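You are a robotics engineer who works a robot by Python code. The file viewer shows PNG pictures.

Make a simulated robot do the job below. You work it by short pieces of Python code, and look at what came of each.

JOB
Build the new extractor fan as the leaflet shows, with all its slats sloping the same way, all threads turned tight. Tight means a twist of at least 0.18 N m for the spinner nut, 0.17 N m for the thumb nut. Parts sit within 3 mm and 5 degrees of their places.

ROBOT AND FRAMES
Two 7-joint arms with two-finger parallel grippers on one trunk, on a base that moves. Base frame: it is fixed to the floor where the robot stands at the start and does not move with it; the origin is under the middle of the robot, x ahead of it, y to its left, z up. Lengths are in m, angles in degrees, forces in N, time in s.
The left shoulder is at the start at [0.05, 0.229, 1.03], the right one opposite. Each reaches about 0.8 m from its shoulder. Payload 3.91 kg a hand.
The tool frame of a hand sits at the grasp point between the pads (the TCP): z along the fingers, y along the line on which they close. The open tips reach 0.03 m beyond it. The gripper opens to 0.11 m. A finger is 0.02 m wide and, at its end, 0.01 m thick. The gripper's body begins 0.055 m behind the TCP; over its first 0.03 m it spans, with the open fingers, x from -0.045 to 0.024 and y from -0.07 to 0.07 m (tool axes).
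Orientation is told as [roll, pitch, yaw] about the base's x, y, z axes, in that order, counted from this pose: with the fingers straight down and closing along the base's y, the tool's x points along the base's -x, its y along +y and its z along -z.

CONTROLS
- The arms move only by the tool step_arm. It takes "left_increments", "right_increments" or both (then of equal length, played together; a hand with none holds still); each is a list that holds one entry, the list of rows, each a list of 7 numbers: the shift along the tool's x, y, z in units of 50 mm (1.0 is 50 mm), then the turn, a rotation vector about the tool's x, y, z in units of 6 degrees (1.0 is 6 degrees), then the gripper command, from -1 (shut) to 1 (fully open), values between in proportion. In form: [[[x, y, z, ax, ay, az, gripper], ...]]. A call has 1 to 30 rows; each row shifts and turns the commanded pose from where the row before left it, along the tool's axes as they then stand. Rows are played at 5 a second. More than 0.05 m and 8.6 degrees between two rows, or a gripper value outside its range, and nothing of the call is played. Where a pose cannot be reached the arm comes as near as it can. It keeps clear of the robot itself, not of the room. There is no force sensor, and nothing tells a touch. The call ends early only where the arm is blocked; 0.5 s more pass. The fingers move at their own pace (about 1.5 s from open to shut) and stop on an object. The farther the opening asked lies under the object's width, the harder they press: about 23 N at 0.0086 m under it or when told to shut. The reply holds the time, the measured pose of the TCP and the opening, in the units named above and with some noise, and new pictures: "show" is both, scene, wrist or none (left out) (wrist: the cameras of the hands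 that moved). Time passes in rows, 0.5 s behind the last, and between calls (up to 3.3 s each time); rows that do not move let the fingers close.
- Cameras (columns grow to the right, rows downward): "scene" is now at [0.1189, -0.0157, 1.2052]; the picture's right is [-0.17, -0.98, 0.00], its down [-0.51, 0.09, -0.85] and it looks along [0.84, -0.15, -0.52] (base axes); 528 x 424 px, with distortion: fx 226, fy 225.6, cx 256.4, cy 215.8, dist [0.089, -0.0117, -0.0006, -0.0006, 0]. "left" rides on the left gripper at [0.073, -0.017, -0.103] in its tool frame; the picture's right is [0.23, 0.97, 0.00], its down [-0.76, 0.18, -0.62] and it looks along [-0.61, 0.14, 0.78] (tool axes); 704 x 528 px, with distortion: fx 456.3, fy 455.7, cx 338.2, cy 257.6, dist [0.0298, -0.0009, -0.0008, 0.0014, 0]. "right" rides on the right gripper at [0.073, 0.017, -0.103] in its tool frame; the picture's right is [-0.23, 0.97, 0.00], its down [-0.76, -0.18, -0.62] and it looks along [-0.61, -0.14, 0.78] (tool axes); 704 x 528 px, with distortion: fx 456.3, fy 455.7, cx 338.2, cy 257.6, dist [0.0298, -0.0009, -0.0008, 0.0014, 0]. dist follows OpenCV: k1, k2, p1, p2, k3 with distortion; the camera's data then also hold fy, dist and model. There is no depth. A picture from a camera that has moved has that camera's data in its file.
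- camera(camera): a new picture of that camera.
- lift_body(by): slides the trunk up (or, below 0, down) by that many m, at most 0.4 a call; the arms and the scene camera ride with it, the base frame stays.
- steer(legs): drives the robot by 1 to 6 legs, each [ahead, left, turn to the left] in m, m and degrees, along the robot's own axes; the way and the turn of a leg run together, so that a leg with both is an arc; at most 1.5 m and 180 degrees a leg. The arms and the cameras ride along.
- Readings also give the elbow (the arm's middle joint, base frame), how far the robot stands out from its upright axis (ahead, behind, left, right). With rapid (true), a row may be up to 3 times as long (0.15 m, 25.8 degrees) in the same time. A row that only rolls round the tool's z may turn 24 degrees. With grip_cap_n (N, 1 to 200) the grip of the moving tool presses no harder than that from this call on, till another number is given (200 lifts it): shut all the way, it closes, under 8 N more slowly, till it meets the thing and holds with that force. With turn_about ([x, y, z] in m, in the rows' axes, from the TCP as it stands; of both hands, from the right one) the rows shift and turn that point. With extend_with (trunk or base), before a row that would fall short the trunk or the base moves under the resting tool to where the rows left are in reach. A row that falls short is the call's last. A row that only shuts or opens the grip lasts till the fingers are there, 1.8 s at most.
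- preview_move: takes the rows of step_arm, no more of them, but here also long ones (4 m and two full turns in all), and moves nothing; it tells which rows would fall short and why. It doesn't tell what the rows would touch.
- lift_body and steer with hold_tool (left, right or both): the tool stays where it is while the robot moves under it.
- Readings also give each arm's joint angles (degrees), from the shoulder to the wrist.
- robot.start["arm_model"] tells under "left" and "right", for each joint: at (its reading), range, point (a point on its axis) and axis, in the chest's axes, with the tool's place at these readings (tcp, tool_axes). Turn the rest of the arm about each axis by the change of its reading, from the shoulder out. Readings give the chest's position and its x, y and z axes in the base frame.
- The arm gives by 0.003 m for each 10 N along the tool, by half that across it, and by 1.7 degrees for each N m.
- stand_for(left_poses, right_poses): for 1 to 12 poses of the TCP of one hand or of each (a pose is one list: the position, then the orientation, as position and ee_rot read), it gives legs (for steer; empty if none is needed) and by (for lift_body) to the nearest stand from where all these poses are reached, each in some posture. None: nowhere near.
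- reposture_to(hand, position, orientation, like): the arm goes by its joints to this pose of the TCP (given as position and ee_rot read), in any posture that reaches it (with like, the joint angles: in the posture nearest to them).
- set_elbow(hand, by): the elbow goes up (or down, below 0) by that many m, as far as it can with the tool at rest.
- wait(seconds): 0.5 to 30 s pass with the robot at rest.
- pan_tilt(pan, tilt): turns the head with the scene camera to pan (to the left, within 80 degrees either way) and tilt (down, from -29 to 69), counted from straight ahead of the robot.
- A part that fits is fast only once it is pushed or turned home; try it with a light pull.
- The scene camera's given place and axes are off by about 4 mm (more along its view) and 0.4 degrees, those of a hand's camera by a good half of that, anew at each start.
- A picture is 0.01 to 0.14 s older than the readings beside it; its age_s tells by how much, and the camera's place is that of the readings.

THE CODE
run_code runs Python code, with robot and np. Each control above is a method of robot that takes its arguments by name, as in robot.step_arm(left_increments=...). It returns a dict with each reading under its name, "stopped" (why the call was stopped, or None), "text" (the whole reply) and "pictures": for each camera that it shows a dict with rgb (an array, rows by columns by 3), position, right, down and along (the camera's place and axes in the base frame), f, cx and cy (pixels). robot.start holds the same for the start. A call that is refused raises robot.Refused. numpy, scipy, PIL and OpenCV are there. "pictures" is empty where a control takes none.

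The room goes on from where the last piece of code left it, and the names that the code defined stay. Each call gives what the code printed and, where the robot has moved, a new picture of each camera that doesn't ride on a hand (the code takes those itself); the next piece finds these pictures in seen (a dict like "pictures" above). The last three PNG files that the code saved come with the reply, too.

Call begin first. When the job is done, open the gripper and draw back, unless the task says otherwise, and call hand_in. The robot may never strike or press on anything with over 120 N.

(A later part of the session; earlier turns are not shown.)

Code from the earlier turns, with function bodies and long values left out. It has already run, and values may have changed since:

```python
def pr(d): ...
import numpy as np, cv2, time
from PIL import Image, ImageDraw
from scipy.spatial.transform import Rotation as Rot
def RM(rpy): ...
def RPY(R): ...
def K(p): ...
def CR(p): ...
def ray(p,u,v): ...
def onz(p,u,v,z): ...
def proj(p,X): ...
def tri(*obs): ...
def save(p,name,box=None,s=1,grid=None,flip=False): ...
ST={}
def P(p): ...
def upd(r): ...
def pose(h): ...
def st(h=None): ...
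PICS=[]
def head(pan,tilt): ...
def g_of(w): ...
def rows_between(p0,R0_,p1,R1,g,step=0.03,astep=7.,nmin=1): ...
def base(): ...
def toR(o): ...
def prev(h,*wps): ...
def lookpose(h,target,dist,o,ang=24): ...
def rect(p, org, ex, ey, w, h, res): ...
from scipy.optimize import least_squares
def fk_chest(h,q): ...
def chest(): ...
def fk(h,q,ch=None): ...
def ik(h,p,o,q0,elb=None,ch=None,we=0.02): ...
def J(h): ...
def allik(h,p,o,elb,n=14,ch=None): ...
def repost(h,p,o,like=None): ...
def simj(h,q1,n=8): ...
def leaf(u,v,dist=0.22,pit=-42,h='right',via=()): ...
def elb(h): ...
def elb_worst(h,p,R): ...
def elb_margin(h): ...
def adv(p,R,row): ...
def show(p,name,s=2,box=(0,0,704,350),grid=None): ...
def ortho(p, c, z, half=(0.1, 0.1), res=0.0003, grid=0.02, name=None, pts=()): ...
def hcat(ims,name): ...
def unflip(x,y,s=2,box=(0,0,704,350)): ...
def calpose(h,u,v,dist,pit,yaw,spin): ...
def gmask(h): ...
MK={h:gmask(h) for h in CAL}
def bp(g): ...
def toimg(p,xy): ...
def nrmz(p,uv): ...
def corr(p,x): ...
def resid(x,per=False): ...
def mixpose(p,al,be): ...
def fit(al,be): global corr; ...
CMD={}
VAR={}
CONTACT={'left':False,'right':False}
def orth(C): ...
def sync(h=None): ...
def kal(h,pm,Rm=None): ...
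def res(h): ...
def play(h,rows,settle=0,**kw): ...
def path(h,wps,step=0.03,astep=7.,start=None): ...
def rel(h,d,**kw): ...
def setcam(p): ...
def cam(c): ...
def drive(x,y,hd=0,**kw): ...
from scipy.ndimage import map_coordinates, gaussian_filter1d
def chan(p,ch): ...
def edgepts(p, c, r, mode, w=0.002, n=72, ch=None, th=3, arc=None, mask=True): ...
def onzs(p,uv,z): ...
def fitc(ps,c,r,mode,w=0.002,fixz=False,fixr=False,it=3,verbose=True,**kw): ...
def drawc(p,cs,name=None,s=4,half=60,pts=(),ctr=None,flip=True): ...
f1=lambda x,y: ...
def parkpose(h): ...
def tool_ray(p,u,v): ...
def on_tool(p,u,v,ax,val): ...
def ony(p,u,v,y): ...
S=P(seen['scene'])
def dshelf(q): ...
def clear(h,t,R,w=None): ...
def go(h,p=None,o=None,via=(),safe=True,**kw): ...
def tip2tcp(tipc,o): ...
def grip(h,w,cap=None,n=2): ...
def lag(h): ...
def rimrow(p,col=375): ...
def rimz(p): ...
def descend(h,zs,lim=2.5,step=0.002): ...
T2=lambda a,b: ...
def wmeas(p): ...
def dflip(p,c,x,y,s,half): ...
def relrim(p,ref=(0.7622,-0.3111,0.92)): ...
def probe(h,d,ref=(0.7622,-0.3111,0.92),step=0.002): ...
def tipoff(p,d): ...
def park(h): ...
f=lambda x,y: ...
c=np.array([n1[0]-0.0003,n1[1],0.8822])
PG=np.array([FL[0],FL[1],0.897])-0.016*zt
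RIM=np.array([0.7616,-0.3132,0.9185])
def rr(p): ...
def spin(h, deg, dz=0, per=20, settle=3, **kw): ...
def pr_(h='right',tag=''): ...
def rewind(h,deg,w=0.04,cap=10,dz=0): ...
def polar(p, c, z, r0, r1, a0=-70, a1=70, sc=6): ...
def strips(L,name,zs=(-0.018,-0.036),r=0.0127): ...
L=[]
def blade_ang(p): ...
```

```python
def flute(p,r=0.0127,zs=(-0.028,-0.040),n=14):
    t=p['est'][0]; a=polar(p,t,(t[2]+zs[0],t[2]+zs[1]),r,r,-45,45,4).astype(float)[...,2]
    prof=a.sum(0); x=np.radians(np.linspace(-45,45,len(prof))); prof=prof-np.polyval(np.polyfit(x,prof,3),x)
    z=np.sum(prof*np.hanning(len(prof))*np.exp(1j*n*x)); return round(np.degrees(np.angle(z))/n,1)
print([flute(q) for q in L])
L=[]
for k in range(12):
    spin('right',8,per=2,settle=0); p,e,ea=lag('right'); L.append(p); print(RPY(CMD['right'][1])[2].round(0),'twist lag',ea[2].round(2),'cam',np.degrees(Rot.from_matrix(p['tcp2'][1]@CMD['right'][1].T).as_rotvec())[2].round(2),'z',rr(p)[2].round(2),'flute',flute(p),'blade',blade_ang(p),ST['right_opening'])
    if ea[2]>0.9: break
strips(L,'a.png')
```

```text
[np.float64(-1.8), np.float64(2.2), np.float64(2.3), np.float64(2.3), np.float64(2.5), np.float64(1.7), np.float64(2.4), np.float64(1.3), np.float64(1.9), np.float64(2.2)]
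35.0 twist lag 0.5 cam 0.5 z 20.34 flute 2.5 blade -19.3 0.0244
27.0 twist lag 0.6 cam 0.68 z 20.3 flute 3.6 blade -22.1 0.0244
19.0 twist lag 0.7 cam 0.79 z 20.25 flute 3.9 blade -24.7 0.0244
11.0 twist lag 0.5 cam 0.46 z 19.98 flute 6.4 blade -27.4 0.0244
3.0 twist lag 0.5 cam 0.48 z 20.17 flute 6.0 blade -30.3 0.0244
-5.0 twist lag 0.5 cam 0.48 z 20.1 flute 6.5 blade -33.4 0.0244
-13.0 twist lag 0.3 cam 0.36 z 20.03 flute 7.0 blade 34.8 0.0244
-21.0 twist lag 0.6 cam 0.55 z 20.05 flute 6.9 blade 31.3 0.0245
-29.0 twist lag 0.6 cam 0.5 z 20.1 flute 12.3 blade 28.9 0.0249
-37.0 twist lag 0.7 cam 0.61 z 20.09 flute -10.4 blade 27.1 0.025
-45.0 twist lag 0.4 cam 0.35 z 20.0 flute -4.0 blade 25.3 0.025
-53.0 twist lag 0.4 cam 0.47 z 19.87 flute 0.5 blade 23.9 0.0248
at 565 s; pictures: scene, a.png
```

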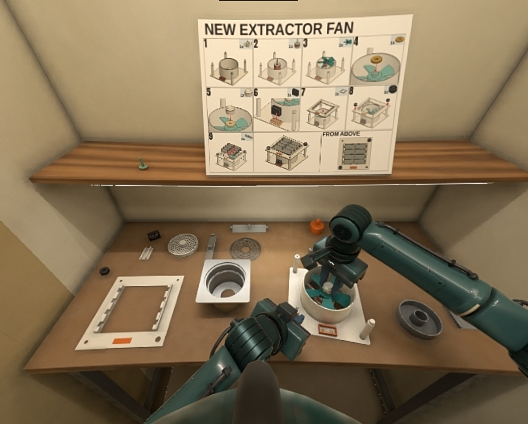

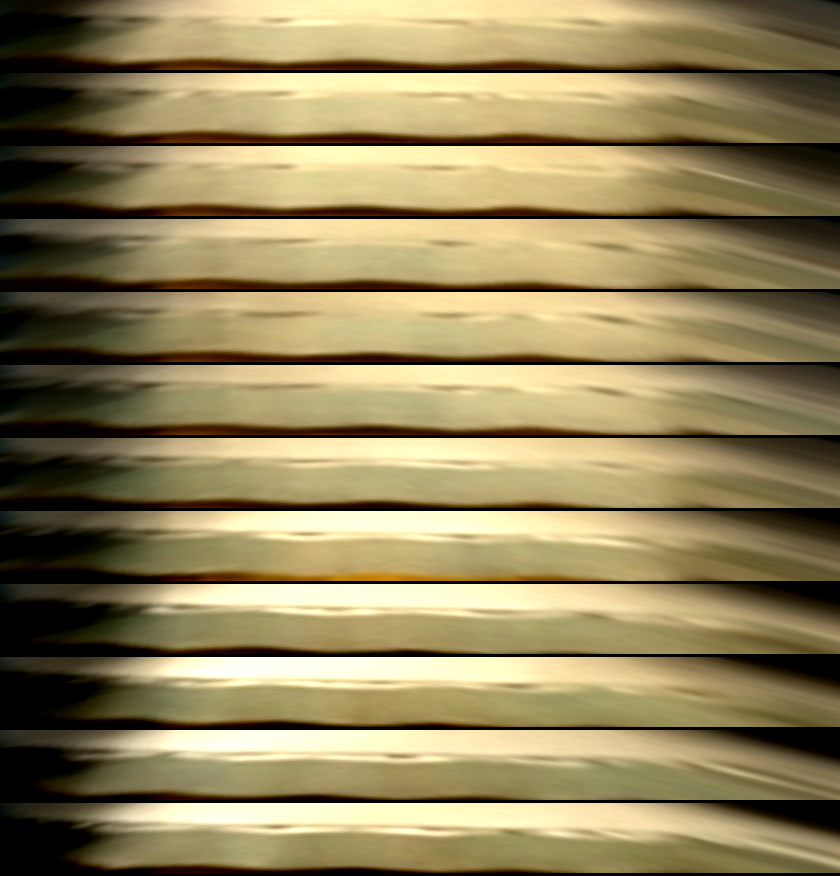

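```python
def yawlag(h='right'):
    p,e,ea=lag(h); return p,round(ea[2],2),round(np.degrees(Rot.from_matrix(p['tcp2'][1]@CMD[h][1].T).as_rotvec())[2],2)
spin('right',8,per=2,settle=0); pA,a,b=yawlag(); print('just after',a,b,flute(pA),blade_ang(pA))
upd(robot.wait(seconds=1)); pB,a,b=yawlag(); print('1 s later',a,b,flute(pB),blade_ang(pB))
grip('right',0.04); upd(robot.wait(seconds=1)); pC,a,b=yawlag(); print('released',a,b,flute(pC),blade_ang(pC),J('right'))
for k in range(3):
    spin('right',-8,per=4,settle=0); spin('right',8,per=2,settle=0); print('free, same motion',yawlag()[1:])
show(pC,'a.png');
```

```text
just after 0.3 0.32 6.5 22.8
1 s later -0.0 0.21 6.6 22.8
right opening 0.0405 res [-0.2  0.3  1.1]
released -0.0 0.2 7.2 22.8 [  42.8   33.3  -51.1   98.1   52.8 -101.7  108.3]
free, same motion (np.float64(0.2), np.float64(0.2))
free, same motion (np.float64(-0.0), np.float64(0.15))
free, same motion (np.float64(0.1), np.float64(0.11))
at 575 s; pictures: scene, a.png
```

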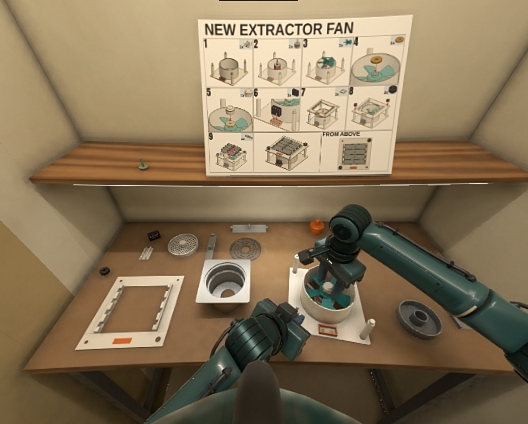

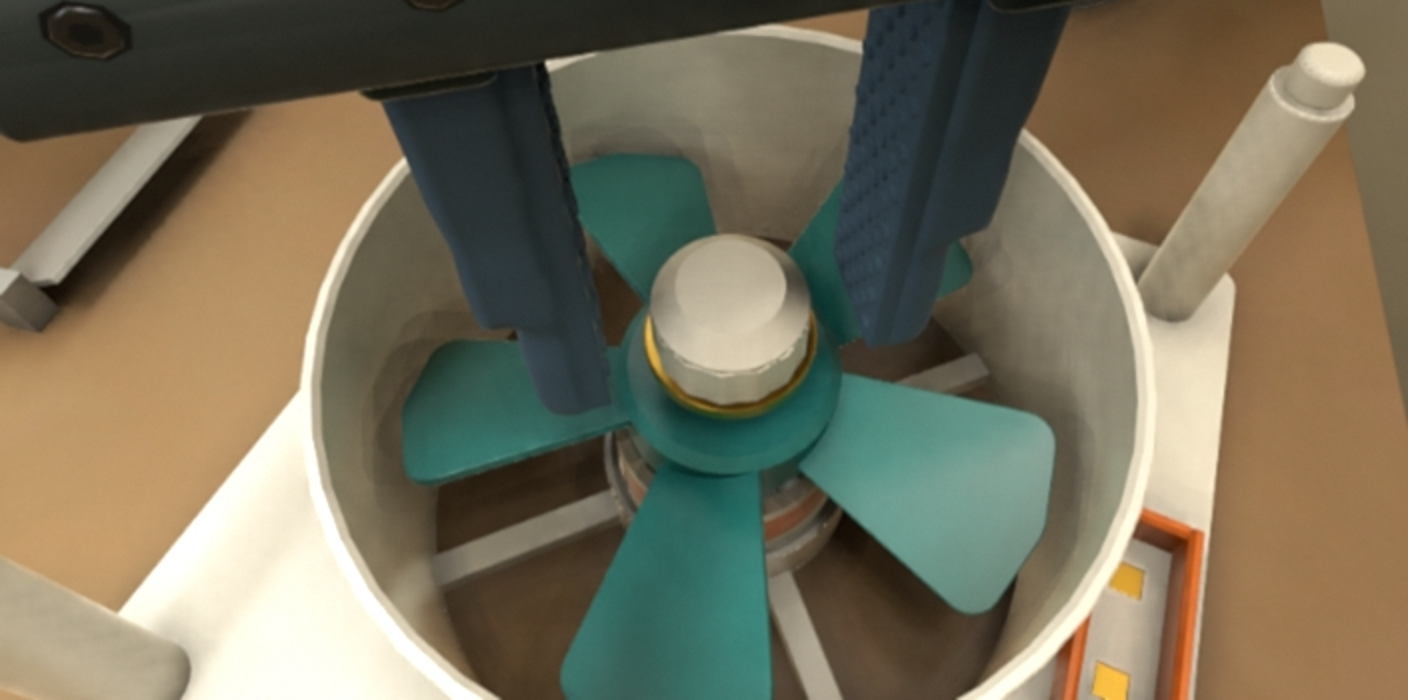

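```python
spin('right',-84,per=21); p=cam('right'); fl=flute(p); print('flute',fl)
# choose the grip angle with the pads on two crests (flute phase about 2)
d=((2.0-fl)+12.85)%25.7-12.85; spin('right',d,per=6); print(flute(cam('right')))
grip('right',0.031); grip('right',0.0,n=4); p,a,b=yawlag(); print('gripped',a,b,flute(p),blade_ang(p))
for k in range(6):
    spin('right',5,per=2.5,settle=0); p,a,b=yawlag(); print(a,b,'flute',flute(p),'blade',blade_ang(p),ST['right_opening'],rr(p)[2].round(2))
```

```text
flute -3.4
5.3
right opening 0.0304 res [1.4 0.4 0.9]
right opening 0.025 res [2.  1.6 0.2]
gripped -0.1 -0.15 7.8 23.8
0.6 0.79 flute 11.4 blade 19.6 0.0252 19.4
0.3 0.41 flute -11.5 blade 20.5 0.0252 20.33
0.4 0.23 flute -6.0 blade 18.6 0.0247 20.31
0.3 0.37 flute -1.6 blade 18.0 0.0246 20.31
0.4 0.44 flute 0.0 blade 17.2 0.0246 20.26
0.7 0.67 flute 4.5 blade 15.5 0.0245 20.24
at 584 s; pictures: scene
```

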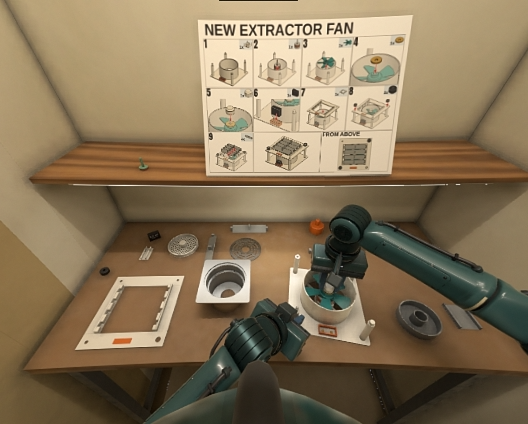

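```python
grip('right',0.045); CONTACT['right']=False; VAR['right'][0]+=0.3
go('right',[0.761,-0.3125,0.99],[0,0,0],via=[([0.761,-0.3125,0.975],None)],step=0.02)
grip('left',0.05); CONTACT['left']=False; VAR['left'][0]+=0.3
O=[0,-48,-42]; go('left',PG-0.045*RM(O)[:,2]+[0,0,0.02],O,step=0.015)
go('left',[0.68,-0.03,1.03],[0,-45,-10])
grip('right',0.11); SV=[]
for t,o in [([0.67,-0.30,0.99],[0,0,-8]),([0.68,-0.33,0.99],[0,0,50]),([0.69,-0.27,0.99],[0,0,-70])]:
    go('right',t,o); SV.append(cam('right'))
sc=np.array([0.676,-0.300,0.862])
hcat([ortho(q,sc,0.862,half=(0.03,0.033),res=0.00015,grid=0.01) for q in SV],'a.png'); show(SV[0],'b.png');
```

```text
right opening 0.0445 res [0.3 1.5 1.6]
right [ 0.7618 -0.3125  0.9899] [-0.  0.  0.] res [ 1.   0.  -0.1] [-0.1  0.2  0. ] open 0.0445 J [  53   37  -57  102   63 -103   53] elb [ 0.57 -0.54  1.12]
left opening 0.0505 res [-2.1 -0.1 -0.2]
left [ 0.6601 -0.1904  0.9575] [ -0. -48. -42.] res [-0.1  0.8 -0.5] [-0.  -0.1  0. ] open 0.0505 J [  4   8 -50 122   0 -70  11] elb [0.39 0.12 0.96]
left [ 0.6804 -0.0301  1.0304] [ -0. -45. -10.] res [ 0.6 -0.2  0.5] [-0.1 -0.1  0. ] open 0.0505 J [  1  10 -33 141  -9 -95  22] elb [0.38 0.14 0.96]
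right opening 0.1101 res [ 1.   0.1 -0.2]
right [ 0.6703 -0.3005  0.9911] [-0.  0. -8.] res [ 0.6 -0.9  2. ] [-0.1  0.1  0. ] open 0.1101 J [  48   44  -60  122   65 -103   76] elb [ 0.54 -0.56  1.12]
right [ 0.6798 -0.3304  0.9905] [ 0.  0. 50.] res [-0.6 -1.1  1.4] [-0.   0.2  0.1] open 0.1101 J [ 53  50 -65 121  68 -97  14] elb [ 0.53 -0.59  1.15]
right [ 0.6899 -0.2698  0.9898] [ -0.1   0.1 -70.1] res [-0.2  0.5 -0.3] [ 0.1  0.2 -0.1] open 0.1101 J [  54   38  -65  116   65 -102  140] elb [ 0.57 -0.54  1.12]
at 601 s; pictures: scene, a.png, b.png
```

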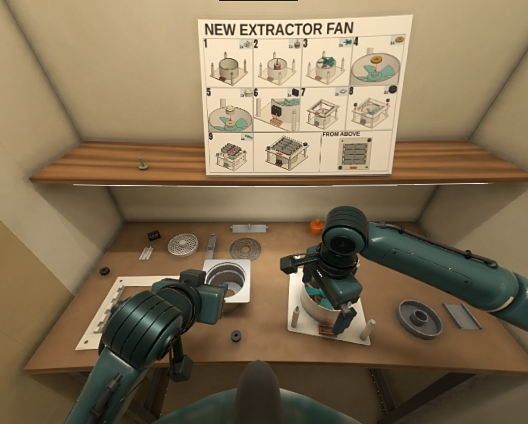

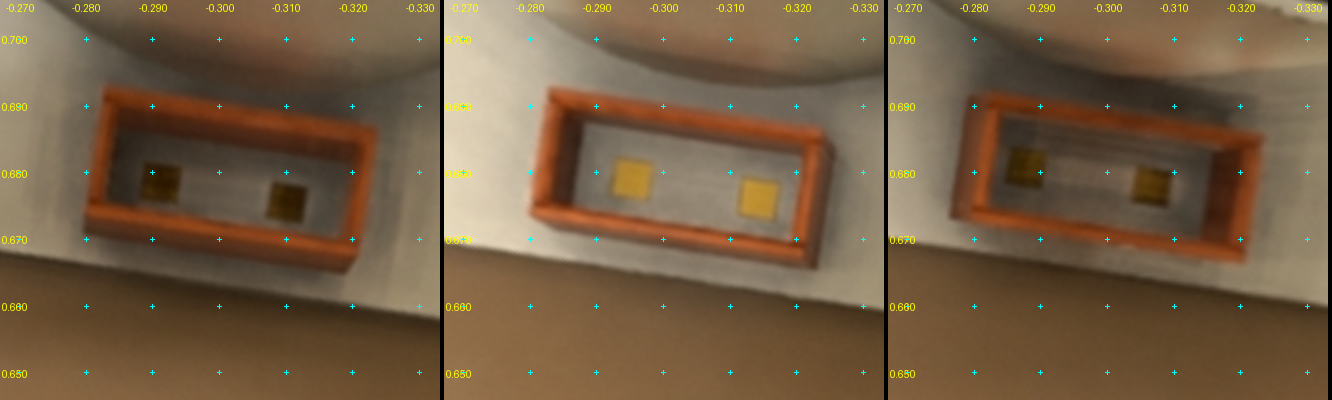

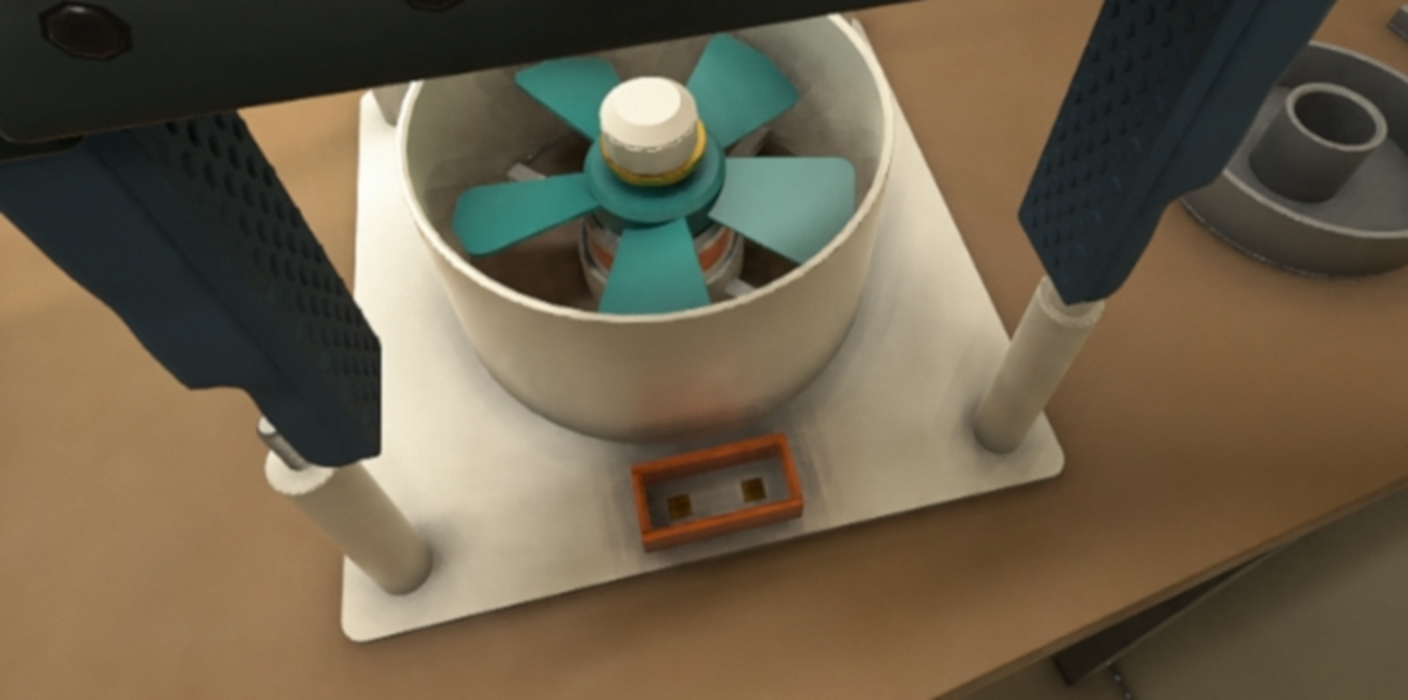

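```python
go('right',[0.70,-0.36,1.03],[0,-30,0],quiet=True); park('right')
drive(0.35,-0.21,0)
grip('left',0.07); CV=[]
for t,o in [([0.90,0.235,0.95],[0,-30,-10]),([0.935,0.19,0.935],[0,-30,33])]:
    go('left',t,o,via=([([0.84,0.16,1.0],[0,-30,0])] if not CV else [])); CV.append(cam('left'))
hcat([show(q,None,s=4,box=(260,70,430,260)) for q in CV],'a.png');
```

```text
right [ 0.7355 -0.3447  1.0506] [  0.2 -64.9  -0.4] open 0.1101 J [-10.5, 11.7, -9.4, 139.7, -6.8, -64.3, 16.8] elb [ 0.322 -0.422  0.97 ]
[0.458, 0.295, 0.343, 0.343]
base [ 0.3558 -0.2072  0.    ] out [0.458, 0.295, 0.343, 0.344]
left opening 0.0695 res [-1.1 -1.   0.2]
left [0.8999 0.235  0.9496] [ -0.1 -29.9 -10. ] res [-0.   0.  -0.3] [-0.1  0.1 -0. ] open 0.0695 J [ 22  34   5  81  40 -79 -19] elb [0.52 0.19 1.04]
!! big residual left [ 1.4 -3.8 -1. ]
left [0.935 0.19  0.935] [ -0. -30.  33.] res [ 1.4 -3.8 -1. ] [ 0.  -0.  -0.1] open 0.0695 J [ 29  18  -1  79   2 -82  29] elb [0.57 0.12 1.02]
at 622 s; pictures: scene, a.png
```

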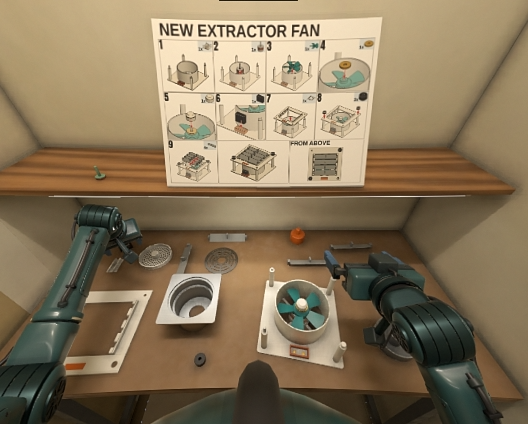

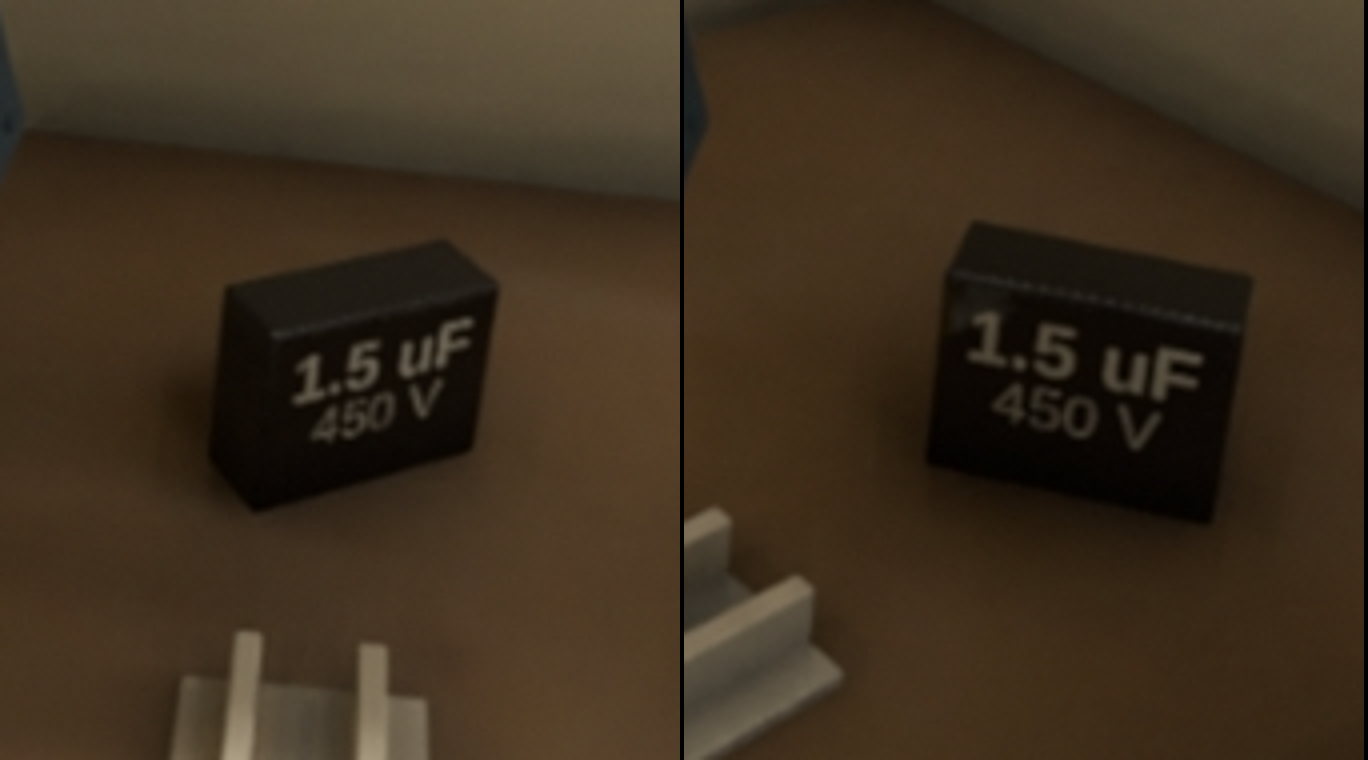

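```python
src11 = r'''
def segpts(p,a,b,mode=0,w=4,ch=None,n=12,th=1.,g=None,mask=False):
    g=chan(p,ch) if g is None else g
    S=np.linspace(0.12,0.88,n); X=np.array(a)[None]+S[:,None]*(np.array(b)-np.array(a))[None]; uv=proj(p,X); d=uv[-1]-uv[0]; d/=np.linalg.norm(d); nn=np.array([-d[1],d[0]])
    s=np.linspace(-w-2,w+2,int(8*w+17)); out=[]
    for k in range(n):
        q=uv[k]+s[:,None]*nn
        if q.min()<2 or q[:,0].max()>700 or q[:,1].max()>524: continue
        if mask and MK[p['cam']][q[:,1].astype(int),q[:,0].astype(int)].min()==0: continue
        v=np.mean([map_coordinates(g,[q[:,1]+j*d[1],q[:,0]+j*d[0]],order=1) for j in(-1,0,1)],0)
        if mode=='ridge': f=-gaussian_filter1d(v,5,order=2,mode='nearest')*40
        else:
            f=gaussian_filter1d(v,3,order=1,mode='nearest')*4; f=np.abs(f) if mode==0 else f*mode
        i=8+int(np.argmax(f[8:-8]))
        if f[i]<th or f[i]<f[i-1] or f[i]<f[i+1]: continue
        t=0.5*(f[i-1]-f[i+1])/(f[i-1]-2*f[i]+f[i+1]); out.append(uv[k]+(s[i]+t*(s[1]-s[0]))*nn)
    return np.array(out).reshape(-1,2)
def fitw(ps,model,x0,sig,w=(4,2,1.5),ch=None,th=1.,verbose=True,mask=False):
    # model(x,k) -> list of (a,b[,mode]) for picture k ; sig: prior widths
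    x0=np.array(x0,float); sig=np.array(sig,float); x=x0.copy(); G=[chan(p,ch) for p in ps]
    for ww in w:
        E=[[nrmz(p,e)@CR(p).T if len(e) else None for e in [segpts(p,s[0],s[1],s[2] if len(s)>2 else 0,ww,g=G[k],th=th,mask=mask) for s in model(x,k)]] for k,p in enumerate(ps)]
        def f(y):
            o=[]
            for k,p in enumerate(ps):
                for s,D in zip(model(y,k),E[k]):
                    if D is None: continue
                    n=np.cross(np.array(s[0])-p['position'],np.array(s[1])-p['position']); n/=np.linalg.norm(n); o.append(D@n*p['f'])
            return np.concatenate(o+[(y-x0)/sig*0.5])
        s=least_squares(f,x,loss='soft_l1',f_scale=0.4,x_scale=np.maximum(sig,1e-4)); x=s.x
    if verbose: print('fit',x.round(4),'n',len(s.fun)-len(x),'mad px',np.median(np.abs(s.fun)).round(2))
    return x
def draww(p,segs,s=4,half=60,ctr=None,name=None,gain=1):
    c=proj(p,ctr if ctr is not None else np.mean([x[0] for x in segs],0)); hw,hh=(half,half) if np.isscalar(half) else half
    box=[int(c[0]-hw),int(c[1]-hh),int(c[0]+hw),int(c[1]+hh)]
    im=save(np.clip(p['rgb'].astype(float)*gain,0,255).astype(np.uint8),None,box=box,s=s); d=ImageDraw.Draw(im)
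    for x in segs:
        a,b=np.array(x[0]),np.array(x[1])
        for u,v in (proj(p,a+np.linspace(0,1,9)[:,None]*(b-a))-box[:2]+.5)*s: d.ellipse([u-1,v-1,u+1,v+1],fill=(255,0,255))
    im=im.rotate(180)
    if name: im.save(name)
    return im
def frame2(x,y,yaw):
    c,s=np.cos(np.radians(yaw)),np.sin(np.radians(yaw))
    return lambda a,b,z:np.array([x+c*a-s*b,y+s*a+c*b,z])
'''
open('h11.py','w').write(src11); exec(src11)
p=CV[1]; print(p['tcp'][0]-p['cmd'][0],p['tcp2'][0]-p['cmd'][0])
def capm(x,k):
    F=frame2(x[0],x[1],x[3]); a,b,z1,z0=x[4]/2,x[5]/2,x[2],x[2]-x[6]
    s=[(F(a,b,z1),F(a,-b,z1)),(F(a,-b,z1),F(-a,-b,z1)),(F(-a,-b,z1),F(-a,-b,z0)),(F(-a,-b,z0),F(-a,b,z0)),(F(a,b,z1),F(-a,b,z1))]
    if k==0: s+=[(F(a,b,z1),F(a,b,z0)),(F(a,b,z0),F(-a,b,z0))]
    else: s+=[(F(-a,b,z1),F(-a,b,z0))]
    return s
cx=fitw(CV,capm,[0.9948,0.2295,0.878,32.7,0.0135,0.035,0.027],[.005,.005,.005,5,.002,.002,.002],w=(6,3,2),ch=[1,0,0])
hcat([draww(p,capm(cx,k),s=5,half=60,gain=2) for k,p in enumerate(CV)],'a.png');
```

```text
[ 0.0012 -0.0032 -0.0004] [ 0.0004 -0.0013 -0.0012]
fit [ 0.9943  0.2308  0.8785 32.8654  0.0131  0.0352  0.0272] n 154 mad px 0.12
at 622 s; pictures: a.png
```

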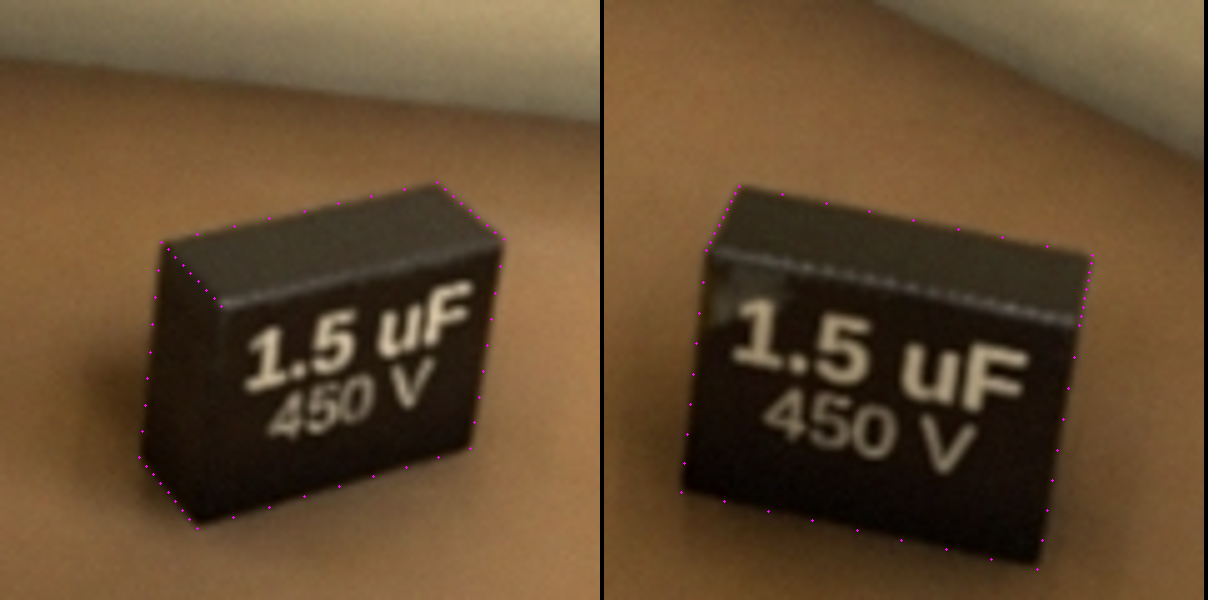

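```python
grip('left',0.05); O=[0,-22,32.9]; F=frame2(cx[0],cx[1],32.9)
tg=tip2tcp(F(0.002,0,0.868),O)
go('left',tg-0.014*RM(O)[:,2],O,step=0.012); p=cam('left')
c1=fitw([p],lambda x,k:capm(x,1),cx,[.005,.005,1e-5,5,1e-5,1e-5,1e-5],w=(5,3,2),ch=[1,0,0])
F=frame2(c1[0],c1[1],c1[3]); O=[0,-22,c1[3]]; tg=tip2tcp(F(0.002,0,0.868),O)
go('left',tg,O,step=0.006); grip('left',0.042); grip('left',0.0,cap=200); p0=cam('left')
capf=lambda x,k:[s for i,s in enumerate(capm(x,1)) if i in(0,2,3,5)]
c2=fitw([p0],capf,c1,[.005,.005,1e-5,5,1e-5,1e-5,1e-5],w=(4,2),ch=[1,0,0]); t,R=p0['est']; print(R.T@(np.r_[c2[:2],c2[2]-c2[6]]-t))
rel('left',[0,0,0.006],step=0.003); p1=cam('left')
hcat([draww(p0,capf(c2,0),s=4,half=85,gain=2),draww(p1,capf(c2+[0,0,.006,0,0,0,0],0),s=4,half=85,gain=2)],'a.png');
```

```text
left opening 0.0494 res [ 1.3 -2.8 -0.3]
left [0.9825 0.2227 0.9086] [  0.  -22.   32.9] res [ 0.8 -0.5 -0.4] [ 0.   0.1 -0. ] open 0.0494 J [ 46  19  -2  48   6 -74  22] elb [0.63 0.12 1.08]
fit [ 0.9944  0.231   0.8785 32.8443  0.0131  0.0352  0.0272] n 72 mad px 0.1
left [0.9865 0.2258 0.8959] [  0.  -22.   32.8] res [-0.6 -1.1  0.5] [ 0.   0.1 -0. ] open 0.0494 J [ 47  18  -2  43   6 -71  22] elb [0.63 0.12 1.09]
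left opening 0.0424 res [-0.7 -1.1  0.4]
left opening 0.0352 res [-0.7 -1.1  0.5]
fit [ 0.9945  0.2305  0.8785 32.9164  0.0131  0.0352  0.0272] n 48 mad px 0.09
[ 0.0078 -0.0003  0.0452]
left [0.9864 0.2257 0.902 ] [  0.  -22.   32.8] res [ 0.6 -0.   0.9] [ 0.   0.1 -0. ] open 0.0352 J [ 47  18  -2  44   6 -72  22] elb [0.63 0.12 1.09]
at 630 s; pictures: scene, a.png
```

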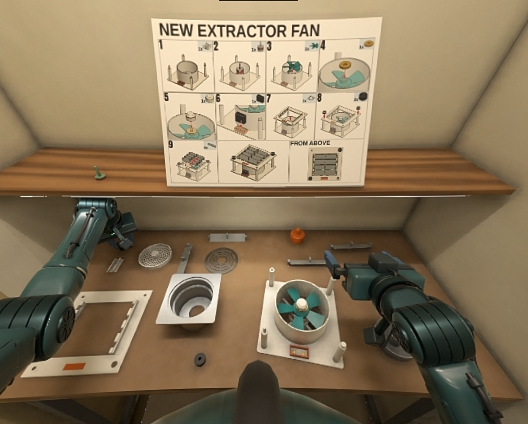

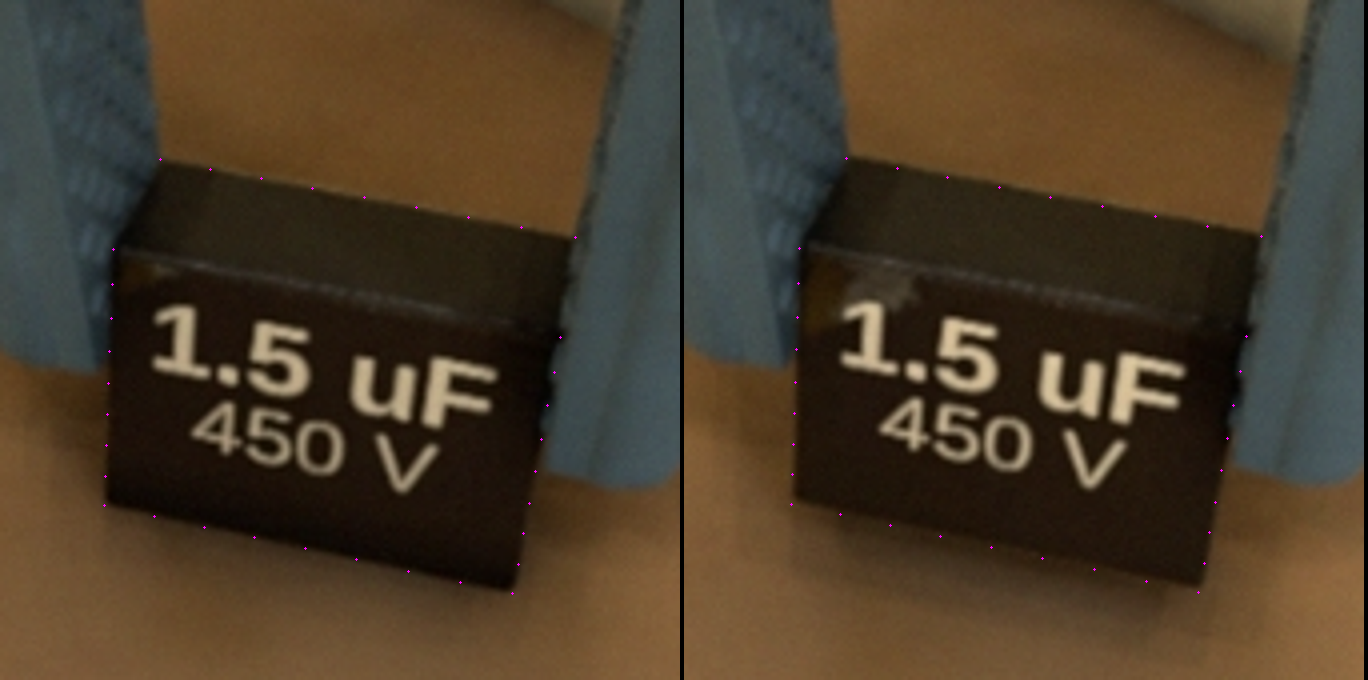

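```python
t,R=p0['est']; COFF=R.T@(np.r_[c2[:2],c2[2]-c2[6]]-t)
go('left',[0.78,0.04,1.01],[0,-22,10],via=[([0.935,0.20,0.912],None),([0.87,0.15,0.95],None)],step=0.025)
go('left',[0.72,-0.08,1.04],[0,-5,150],via=[([0.74,-0.04,1.03],[0,-5,70])],astep=8.4)
S=head(10,30); c=proj(S,CMD['left'][0]+[0,0,-0.03]); save(S,'a.png',box=(c[0]-50,c[1]-50,c[0]+50,c[1]+50),s=8);
```

```text
left [0.7799 0.0403 1.0102] [ -0.1 -22.   10. ] res [-0.1  0.6  0.5] [-0.2 -0.1 -0.1] open 0.0352 J [  15   18   -8  125   14 -115   26] elb [0.5  0.11 0.99]
Traceback (most recent call last):
  File "code92", line 4, in <module>
    go('left',[0.72,-0.08,1.04],[0,-5,150],via=[([0.74,-0.04,1.03],[0,-5,70])],astep=8.4)
    ~~^^^^^^^^^^^^^^^^^^^^^^^^^^^^^^^^^^^^^^^^^^^^^^^^^^^^^^^^^^^^^^^^^^^^^^^^^^^^^^^^^^^
RuntimeError: preview: left hand would fall short: row 13, 14, 15, 16, 17, 18 (row 13: joint 6, 7 at its end (1 is at the shoulder); short by 0.005 m and 8.0 degrees; another posture of the arm reaches the last pose; with extend_with the robot looks for a place from which the rows are in reach)
at 635 s; pictures: scene
```

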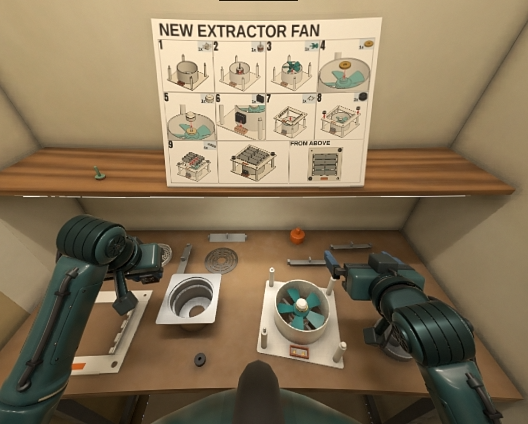

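```python
go('left',[0.74,-0.08,1.03],[0,-20,0]); spin('left',165,per=15); st('left')
S=head(15,35); c=proj(S,CMD['left'][0]+CMD['left'][1]@[0,0,0.03]); save(S,'a.png',box=(c[0]-50,c[1]-50,c[0]+50,c[1]+50),s=8);
```

```text
left [ 0.7403 -0.0802  1.03  ] [  0. -20.  -0.] res [ 0.7 -0.4  0. ] [ 0.1  0.1 -0. ] open 0.0352 J [  35   29  -46  130   35 -116   61] elb [0.58 0.16 1.05]
left [ 0.7408 -0.0808  1.0298] [   5.6   19.3 -164. ] open 0.0352 J [74.3, 43.1, -87.4, 129.9, 56.0, -89.6, -78.6] elb [0.635 0.218 1.207]
at 641 s; pictures: scene, a.png
```

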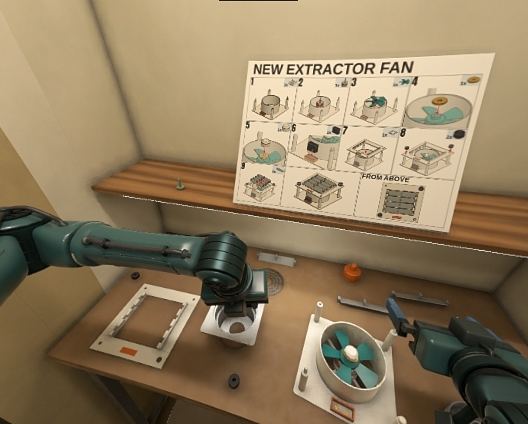

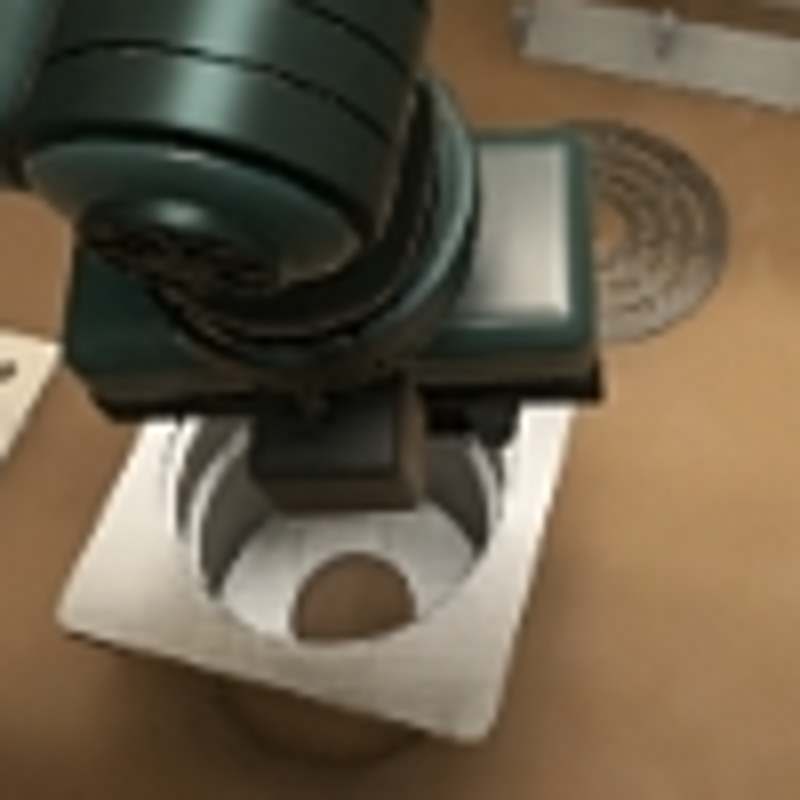

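```python
spin('left',-45,per=15); go('left',[0.76,-0.10,1.03],[0,0,-110])
tgt=CMD['left'][0]+[0,0,-0.03]
t,R=lookpose('right',tgt,0.30,[0,-55,65]); print(t)
go('right',t,R); p=cam('right'); c=proj(p,tgt); save(p,'a.png',box=(c[0]-80,c[1]-70,c[0]+80,c[1]+70),s=5,flip=True); head(0,35);
```

```text
left [ 0.76   -0.1001  1.0304] [  -0.    0. -110.] res [ 0.  -0.4  0.9] [ 0.  -0.   0.1] open 0.0352 J [ 69  34 -75 111  75 -99 -36] elb [0.66 0.18 1.18]
[ 0.6889 -0.2526  1.0583]
right [ 0.6887 -0.2524  1.0576] [  0.1 -54.8  65. ] res [-0.2  0.2 -0.6] [-0.1  0.1  0. ] open 0.1101 J [  8  32 -28 140  50 -71 -10] elb [ 0.46 -0.59  1.01]
at 650 s; pictures: scene, a.png
```

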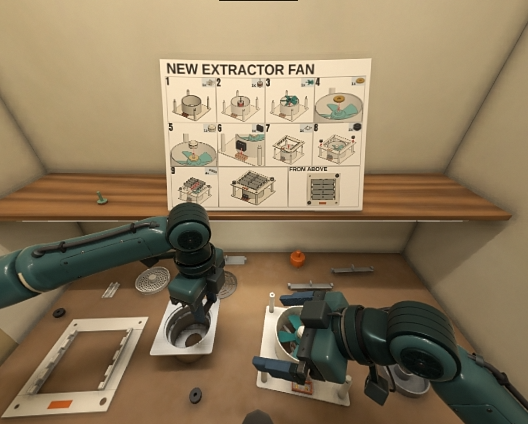

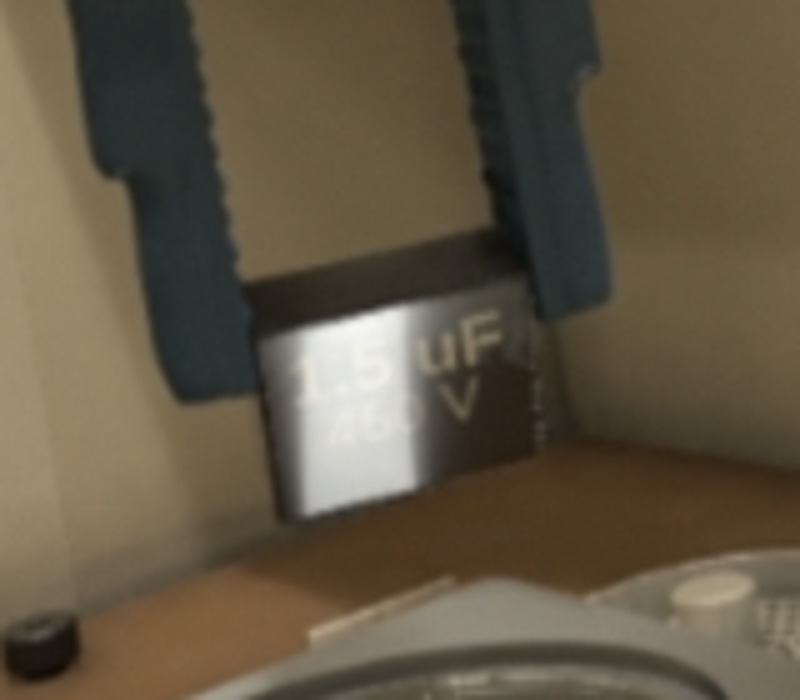

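```python
park('right')
go('left',[0.76,-0.10,1.02],[0,-22,-8.7],astep=8.4)
drive(0.25,-0.33,0)
O=[0,-22,-8.7]; R=RM(O); sk=np.array([0.6796,-0.3016,0.8625])
go('left',sk+[0,0,0.028]-R@COFF,O,via=[(sk+[0,0,0.10]-R@COFF,O)],step=0.025); pa=cam('left')
def sockm(x,k):
    F=frame2(x[0],x[1],x[3]); a,b,z=x[4]/2,x[5]/2,x[2]
    return [(F(a,b,z),F(a,-b,z)),(F(a,-b,z),F(-a,-b,z)),(F(-a,b,z),F(a,b,z)),(F(-a,-b,z-x[6]),F(-a,b,z-x[6])),(F(-a,-b,z),F(-a,-b,z-x[6])),(F(-a,b,z),F(-a,b,z-x[6]))]
s0_=fitw(SV[:1],sockm,[*sk,-8.7,0.0195,0.0415,0.0095],[.005,.005,.001,3,.002,.002,.001],ch=[1,0,-1],w=(4,2,1.5))
sx=fitw([pa],sockm,s0_,[.005,.005,.002,3,1e-5,1e-5,1e-5],ch=[1,0,-1],w=(8,4,2))
hcat([draww(SV[0],sockm(s0_,0),s=5,half=60),draww(pa,sockm(sx,0),s=3,half=(110,100))],'a.png');
```

```text
right [ 0.7855 -0.4164  1.0482] [  0.  -64.8   0.3] open 0.1101 J [-10.0, 11.7, -9.9, 138.7, -7.2, -63.7, 16.9] elb [ 0.37  -0.497  0.97 ]
[0.465, 0.295, 0.452, 0.344]
left [ 0.7596 -0.0999  1.02  ] [ -0.  -22.   -8.7] res [-1.   0.1 -0.1] [-0.  -0.2 -0.2] open 0.0352 J [ 52  37 -66 126  44 -98  66] elb [0.61 0.19 1.12]
base [ 0.248  -0.3303  0.1   ] out [0.461, 0.295, 0.468, 0.344]
left [ 0.6705 -0.3007  0.9357] [  0.  -22.1  -8.6] res [ 0.4 -0.8  0.3] [-0.  -0.1  0.1] open 0.0352 J [ 49  22 -75 108  32 -90  68] elb [ 0.52 -0.    1.08]
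fit [ 0.6807 -0.3018  0.8625 -8.6508  0.0185  0.0415  0.0123] n 72 mad px 0.07
fit [ 0.6818 -0.3017  0.8636 -8.4358  0.0185  0.0415  0.0123] n 72 mad px 0.28
at 664 s; pictures: scene, a.png
```

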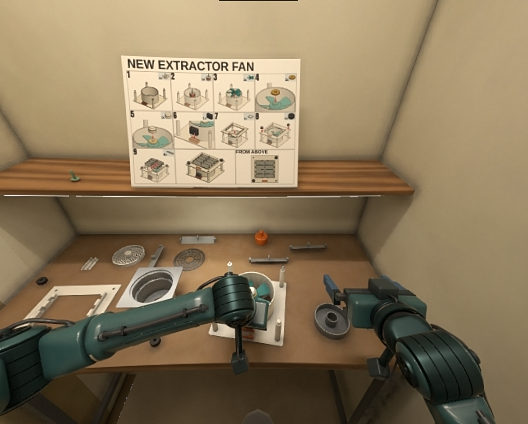

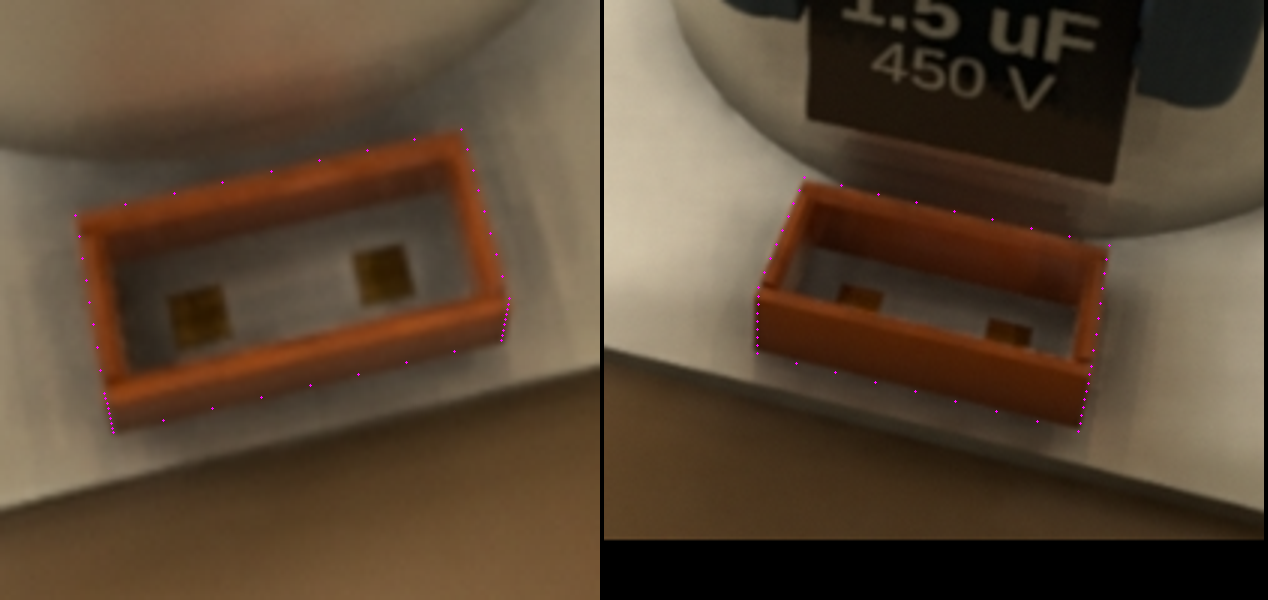

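```python
KV=[pa]
for o in ([0,-5,40],[0,-5,-60]):
    go('left',[0.675,-0.30,0.985],o,via=[(np.r_[CMD['left'][0][:2],0.985],None)]); KV.append(cam('left'))
def sock2(x,k,ps=None):
    F=frame2(x[0],x[1],x[3]); a,b,z=x[4]/2,x[5]/2,x[2]; C=[(a,b),(a,-b),(-a,-b),(-a,b)]; out=[]
    cp=(ps or KV)[k]['position']
    for i in range(4):
        A,B=C[i],C[(i+1)%4]; m=F((A[0]+B[0])/2,(A[1]+B[1])/2,z); n=m-F(0,0,z)
        zz=z-x[6] if n@(cp-m)>0 else z
        out.append((F(*A,zz),F(*B,zz)))
    return out
sx=fitw(KV,sock2,[0.6813,-0.3017,0.8635,-8.5,0.0194,0.0415,0.010],[.005,.005,.003,3,.002,.002,.002],ch=[1,0,-1],w=(5,3,2))
hcat([draww(q,sock2(sx,k),s=3,half=75) for k,q in enumerate(KV)],'a.png');
```

```text
left [ 0.6752 -0.2998  0.9853] [ 0. -5. 40.] res [0.4 0.5 0.7] [0.  0.  0.1] open 0.0352 J [  60   17  -72   98   58 -104  113] elb [ 0.56 -0.03  1.12]
left [ 0.6754 -0.3     0.9851] [ -0.   -4.9 -59.9] res [ 0.9 -0.   0.4] [0.1 0.1 0.2] open 0.0352 J [ 68  22 -81 100  69 -89  15] elb [ 0.57 -0.    1.16]
fit [ 0.6816 -0.3019  0.8657 -8.6698  0.0143  0.0406  0.0162] n 120 mad px 0.24
at 670 s; pictures: scene, a.png
```

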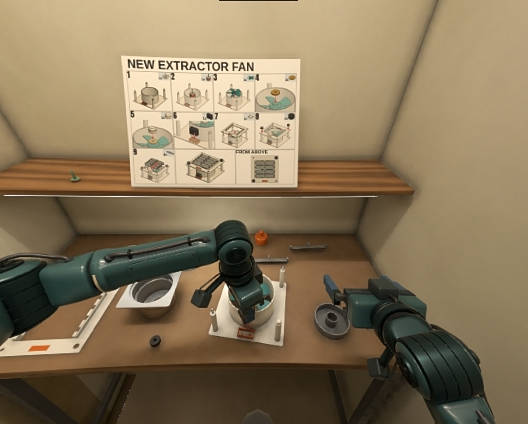

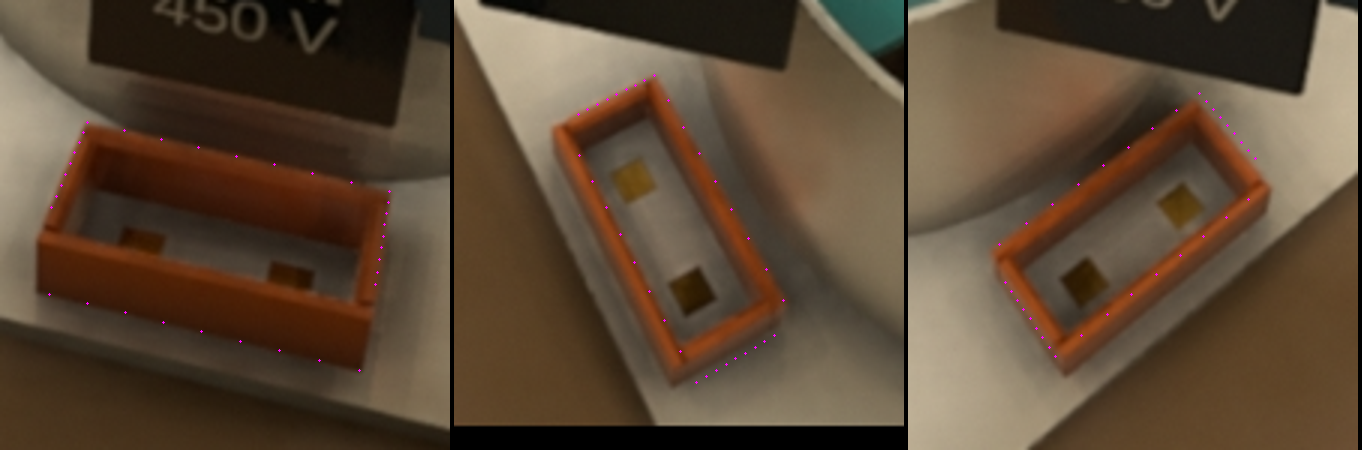

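```python
src11=src11.replace("    s=np.linspace(-w-2,w+2,int(8*w+17)); out=[]\n","    s=np.linspace(-w-2,w+2,int(8*w+17)); out=[]\n    if isinstance(mode,np.ndarray): mode=float(np.sign((proj(p,mode)-uv[n//2])@nn))\n")
open('h11.py','w').write(src11); exec(src11)
sock3=lambda x,k,ps=None:[(a,b,np.array([x[0],x[1],x[2]-0.004])) for a,b in sock2(x,k,ps)]
sx=fitw(KV,sock3,[0.6813,-0.3017,0.8635,-8.5,0.0194,0.0415,0.010],[.005,.005,.003,3,.002,.002,.002],ch=[1,0,-1],w=(4,3,2))
for q in KV: fitw([q],lambda x,k:sock3(x,0,[q]),sx,[.005,.005,1e-5,3,1e-5,1e-5,1e-5],ch=[1,0,-1],w=(3,2))
hcat([draww(q,sock2(sx,k),s=3,half=75) for k,q in enumerate(KV)],'a.png');
```

```text
fit [ 0.6803 -0.3017  0.8656 -8.5639  0.0172  0.0408  0.0122] n 130 mad px 0.22
fit [ 0.6803 -0.3017  0.8656 -8.5085  0.0172  0.0408  0.0122] n 48 mad px 0.17
fit [ 0.6802 -0.3017  0.8656 -8.6777  0.0172  0.0408  0.0122] n 38 mad px 0.15
fit [ 0.6806 -0.3014  0.8656 -8.69    0.0172  0.0408  0.0122] n 48 mad px 0.83
at 670 s; pictures: a.png
```

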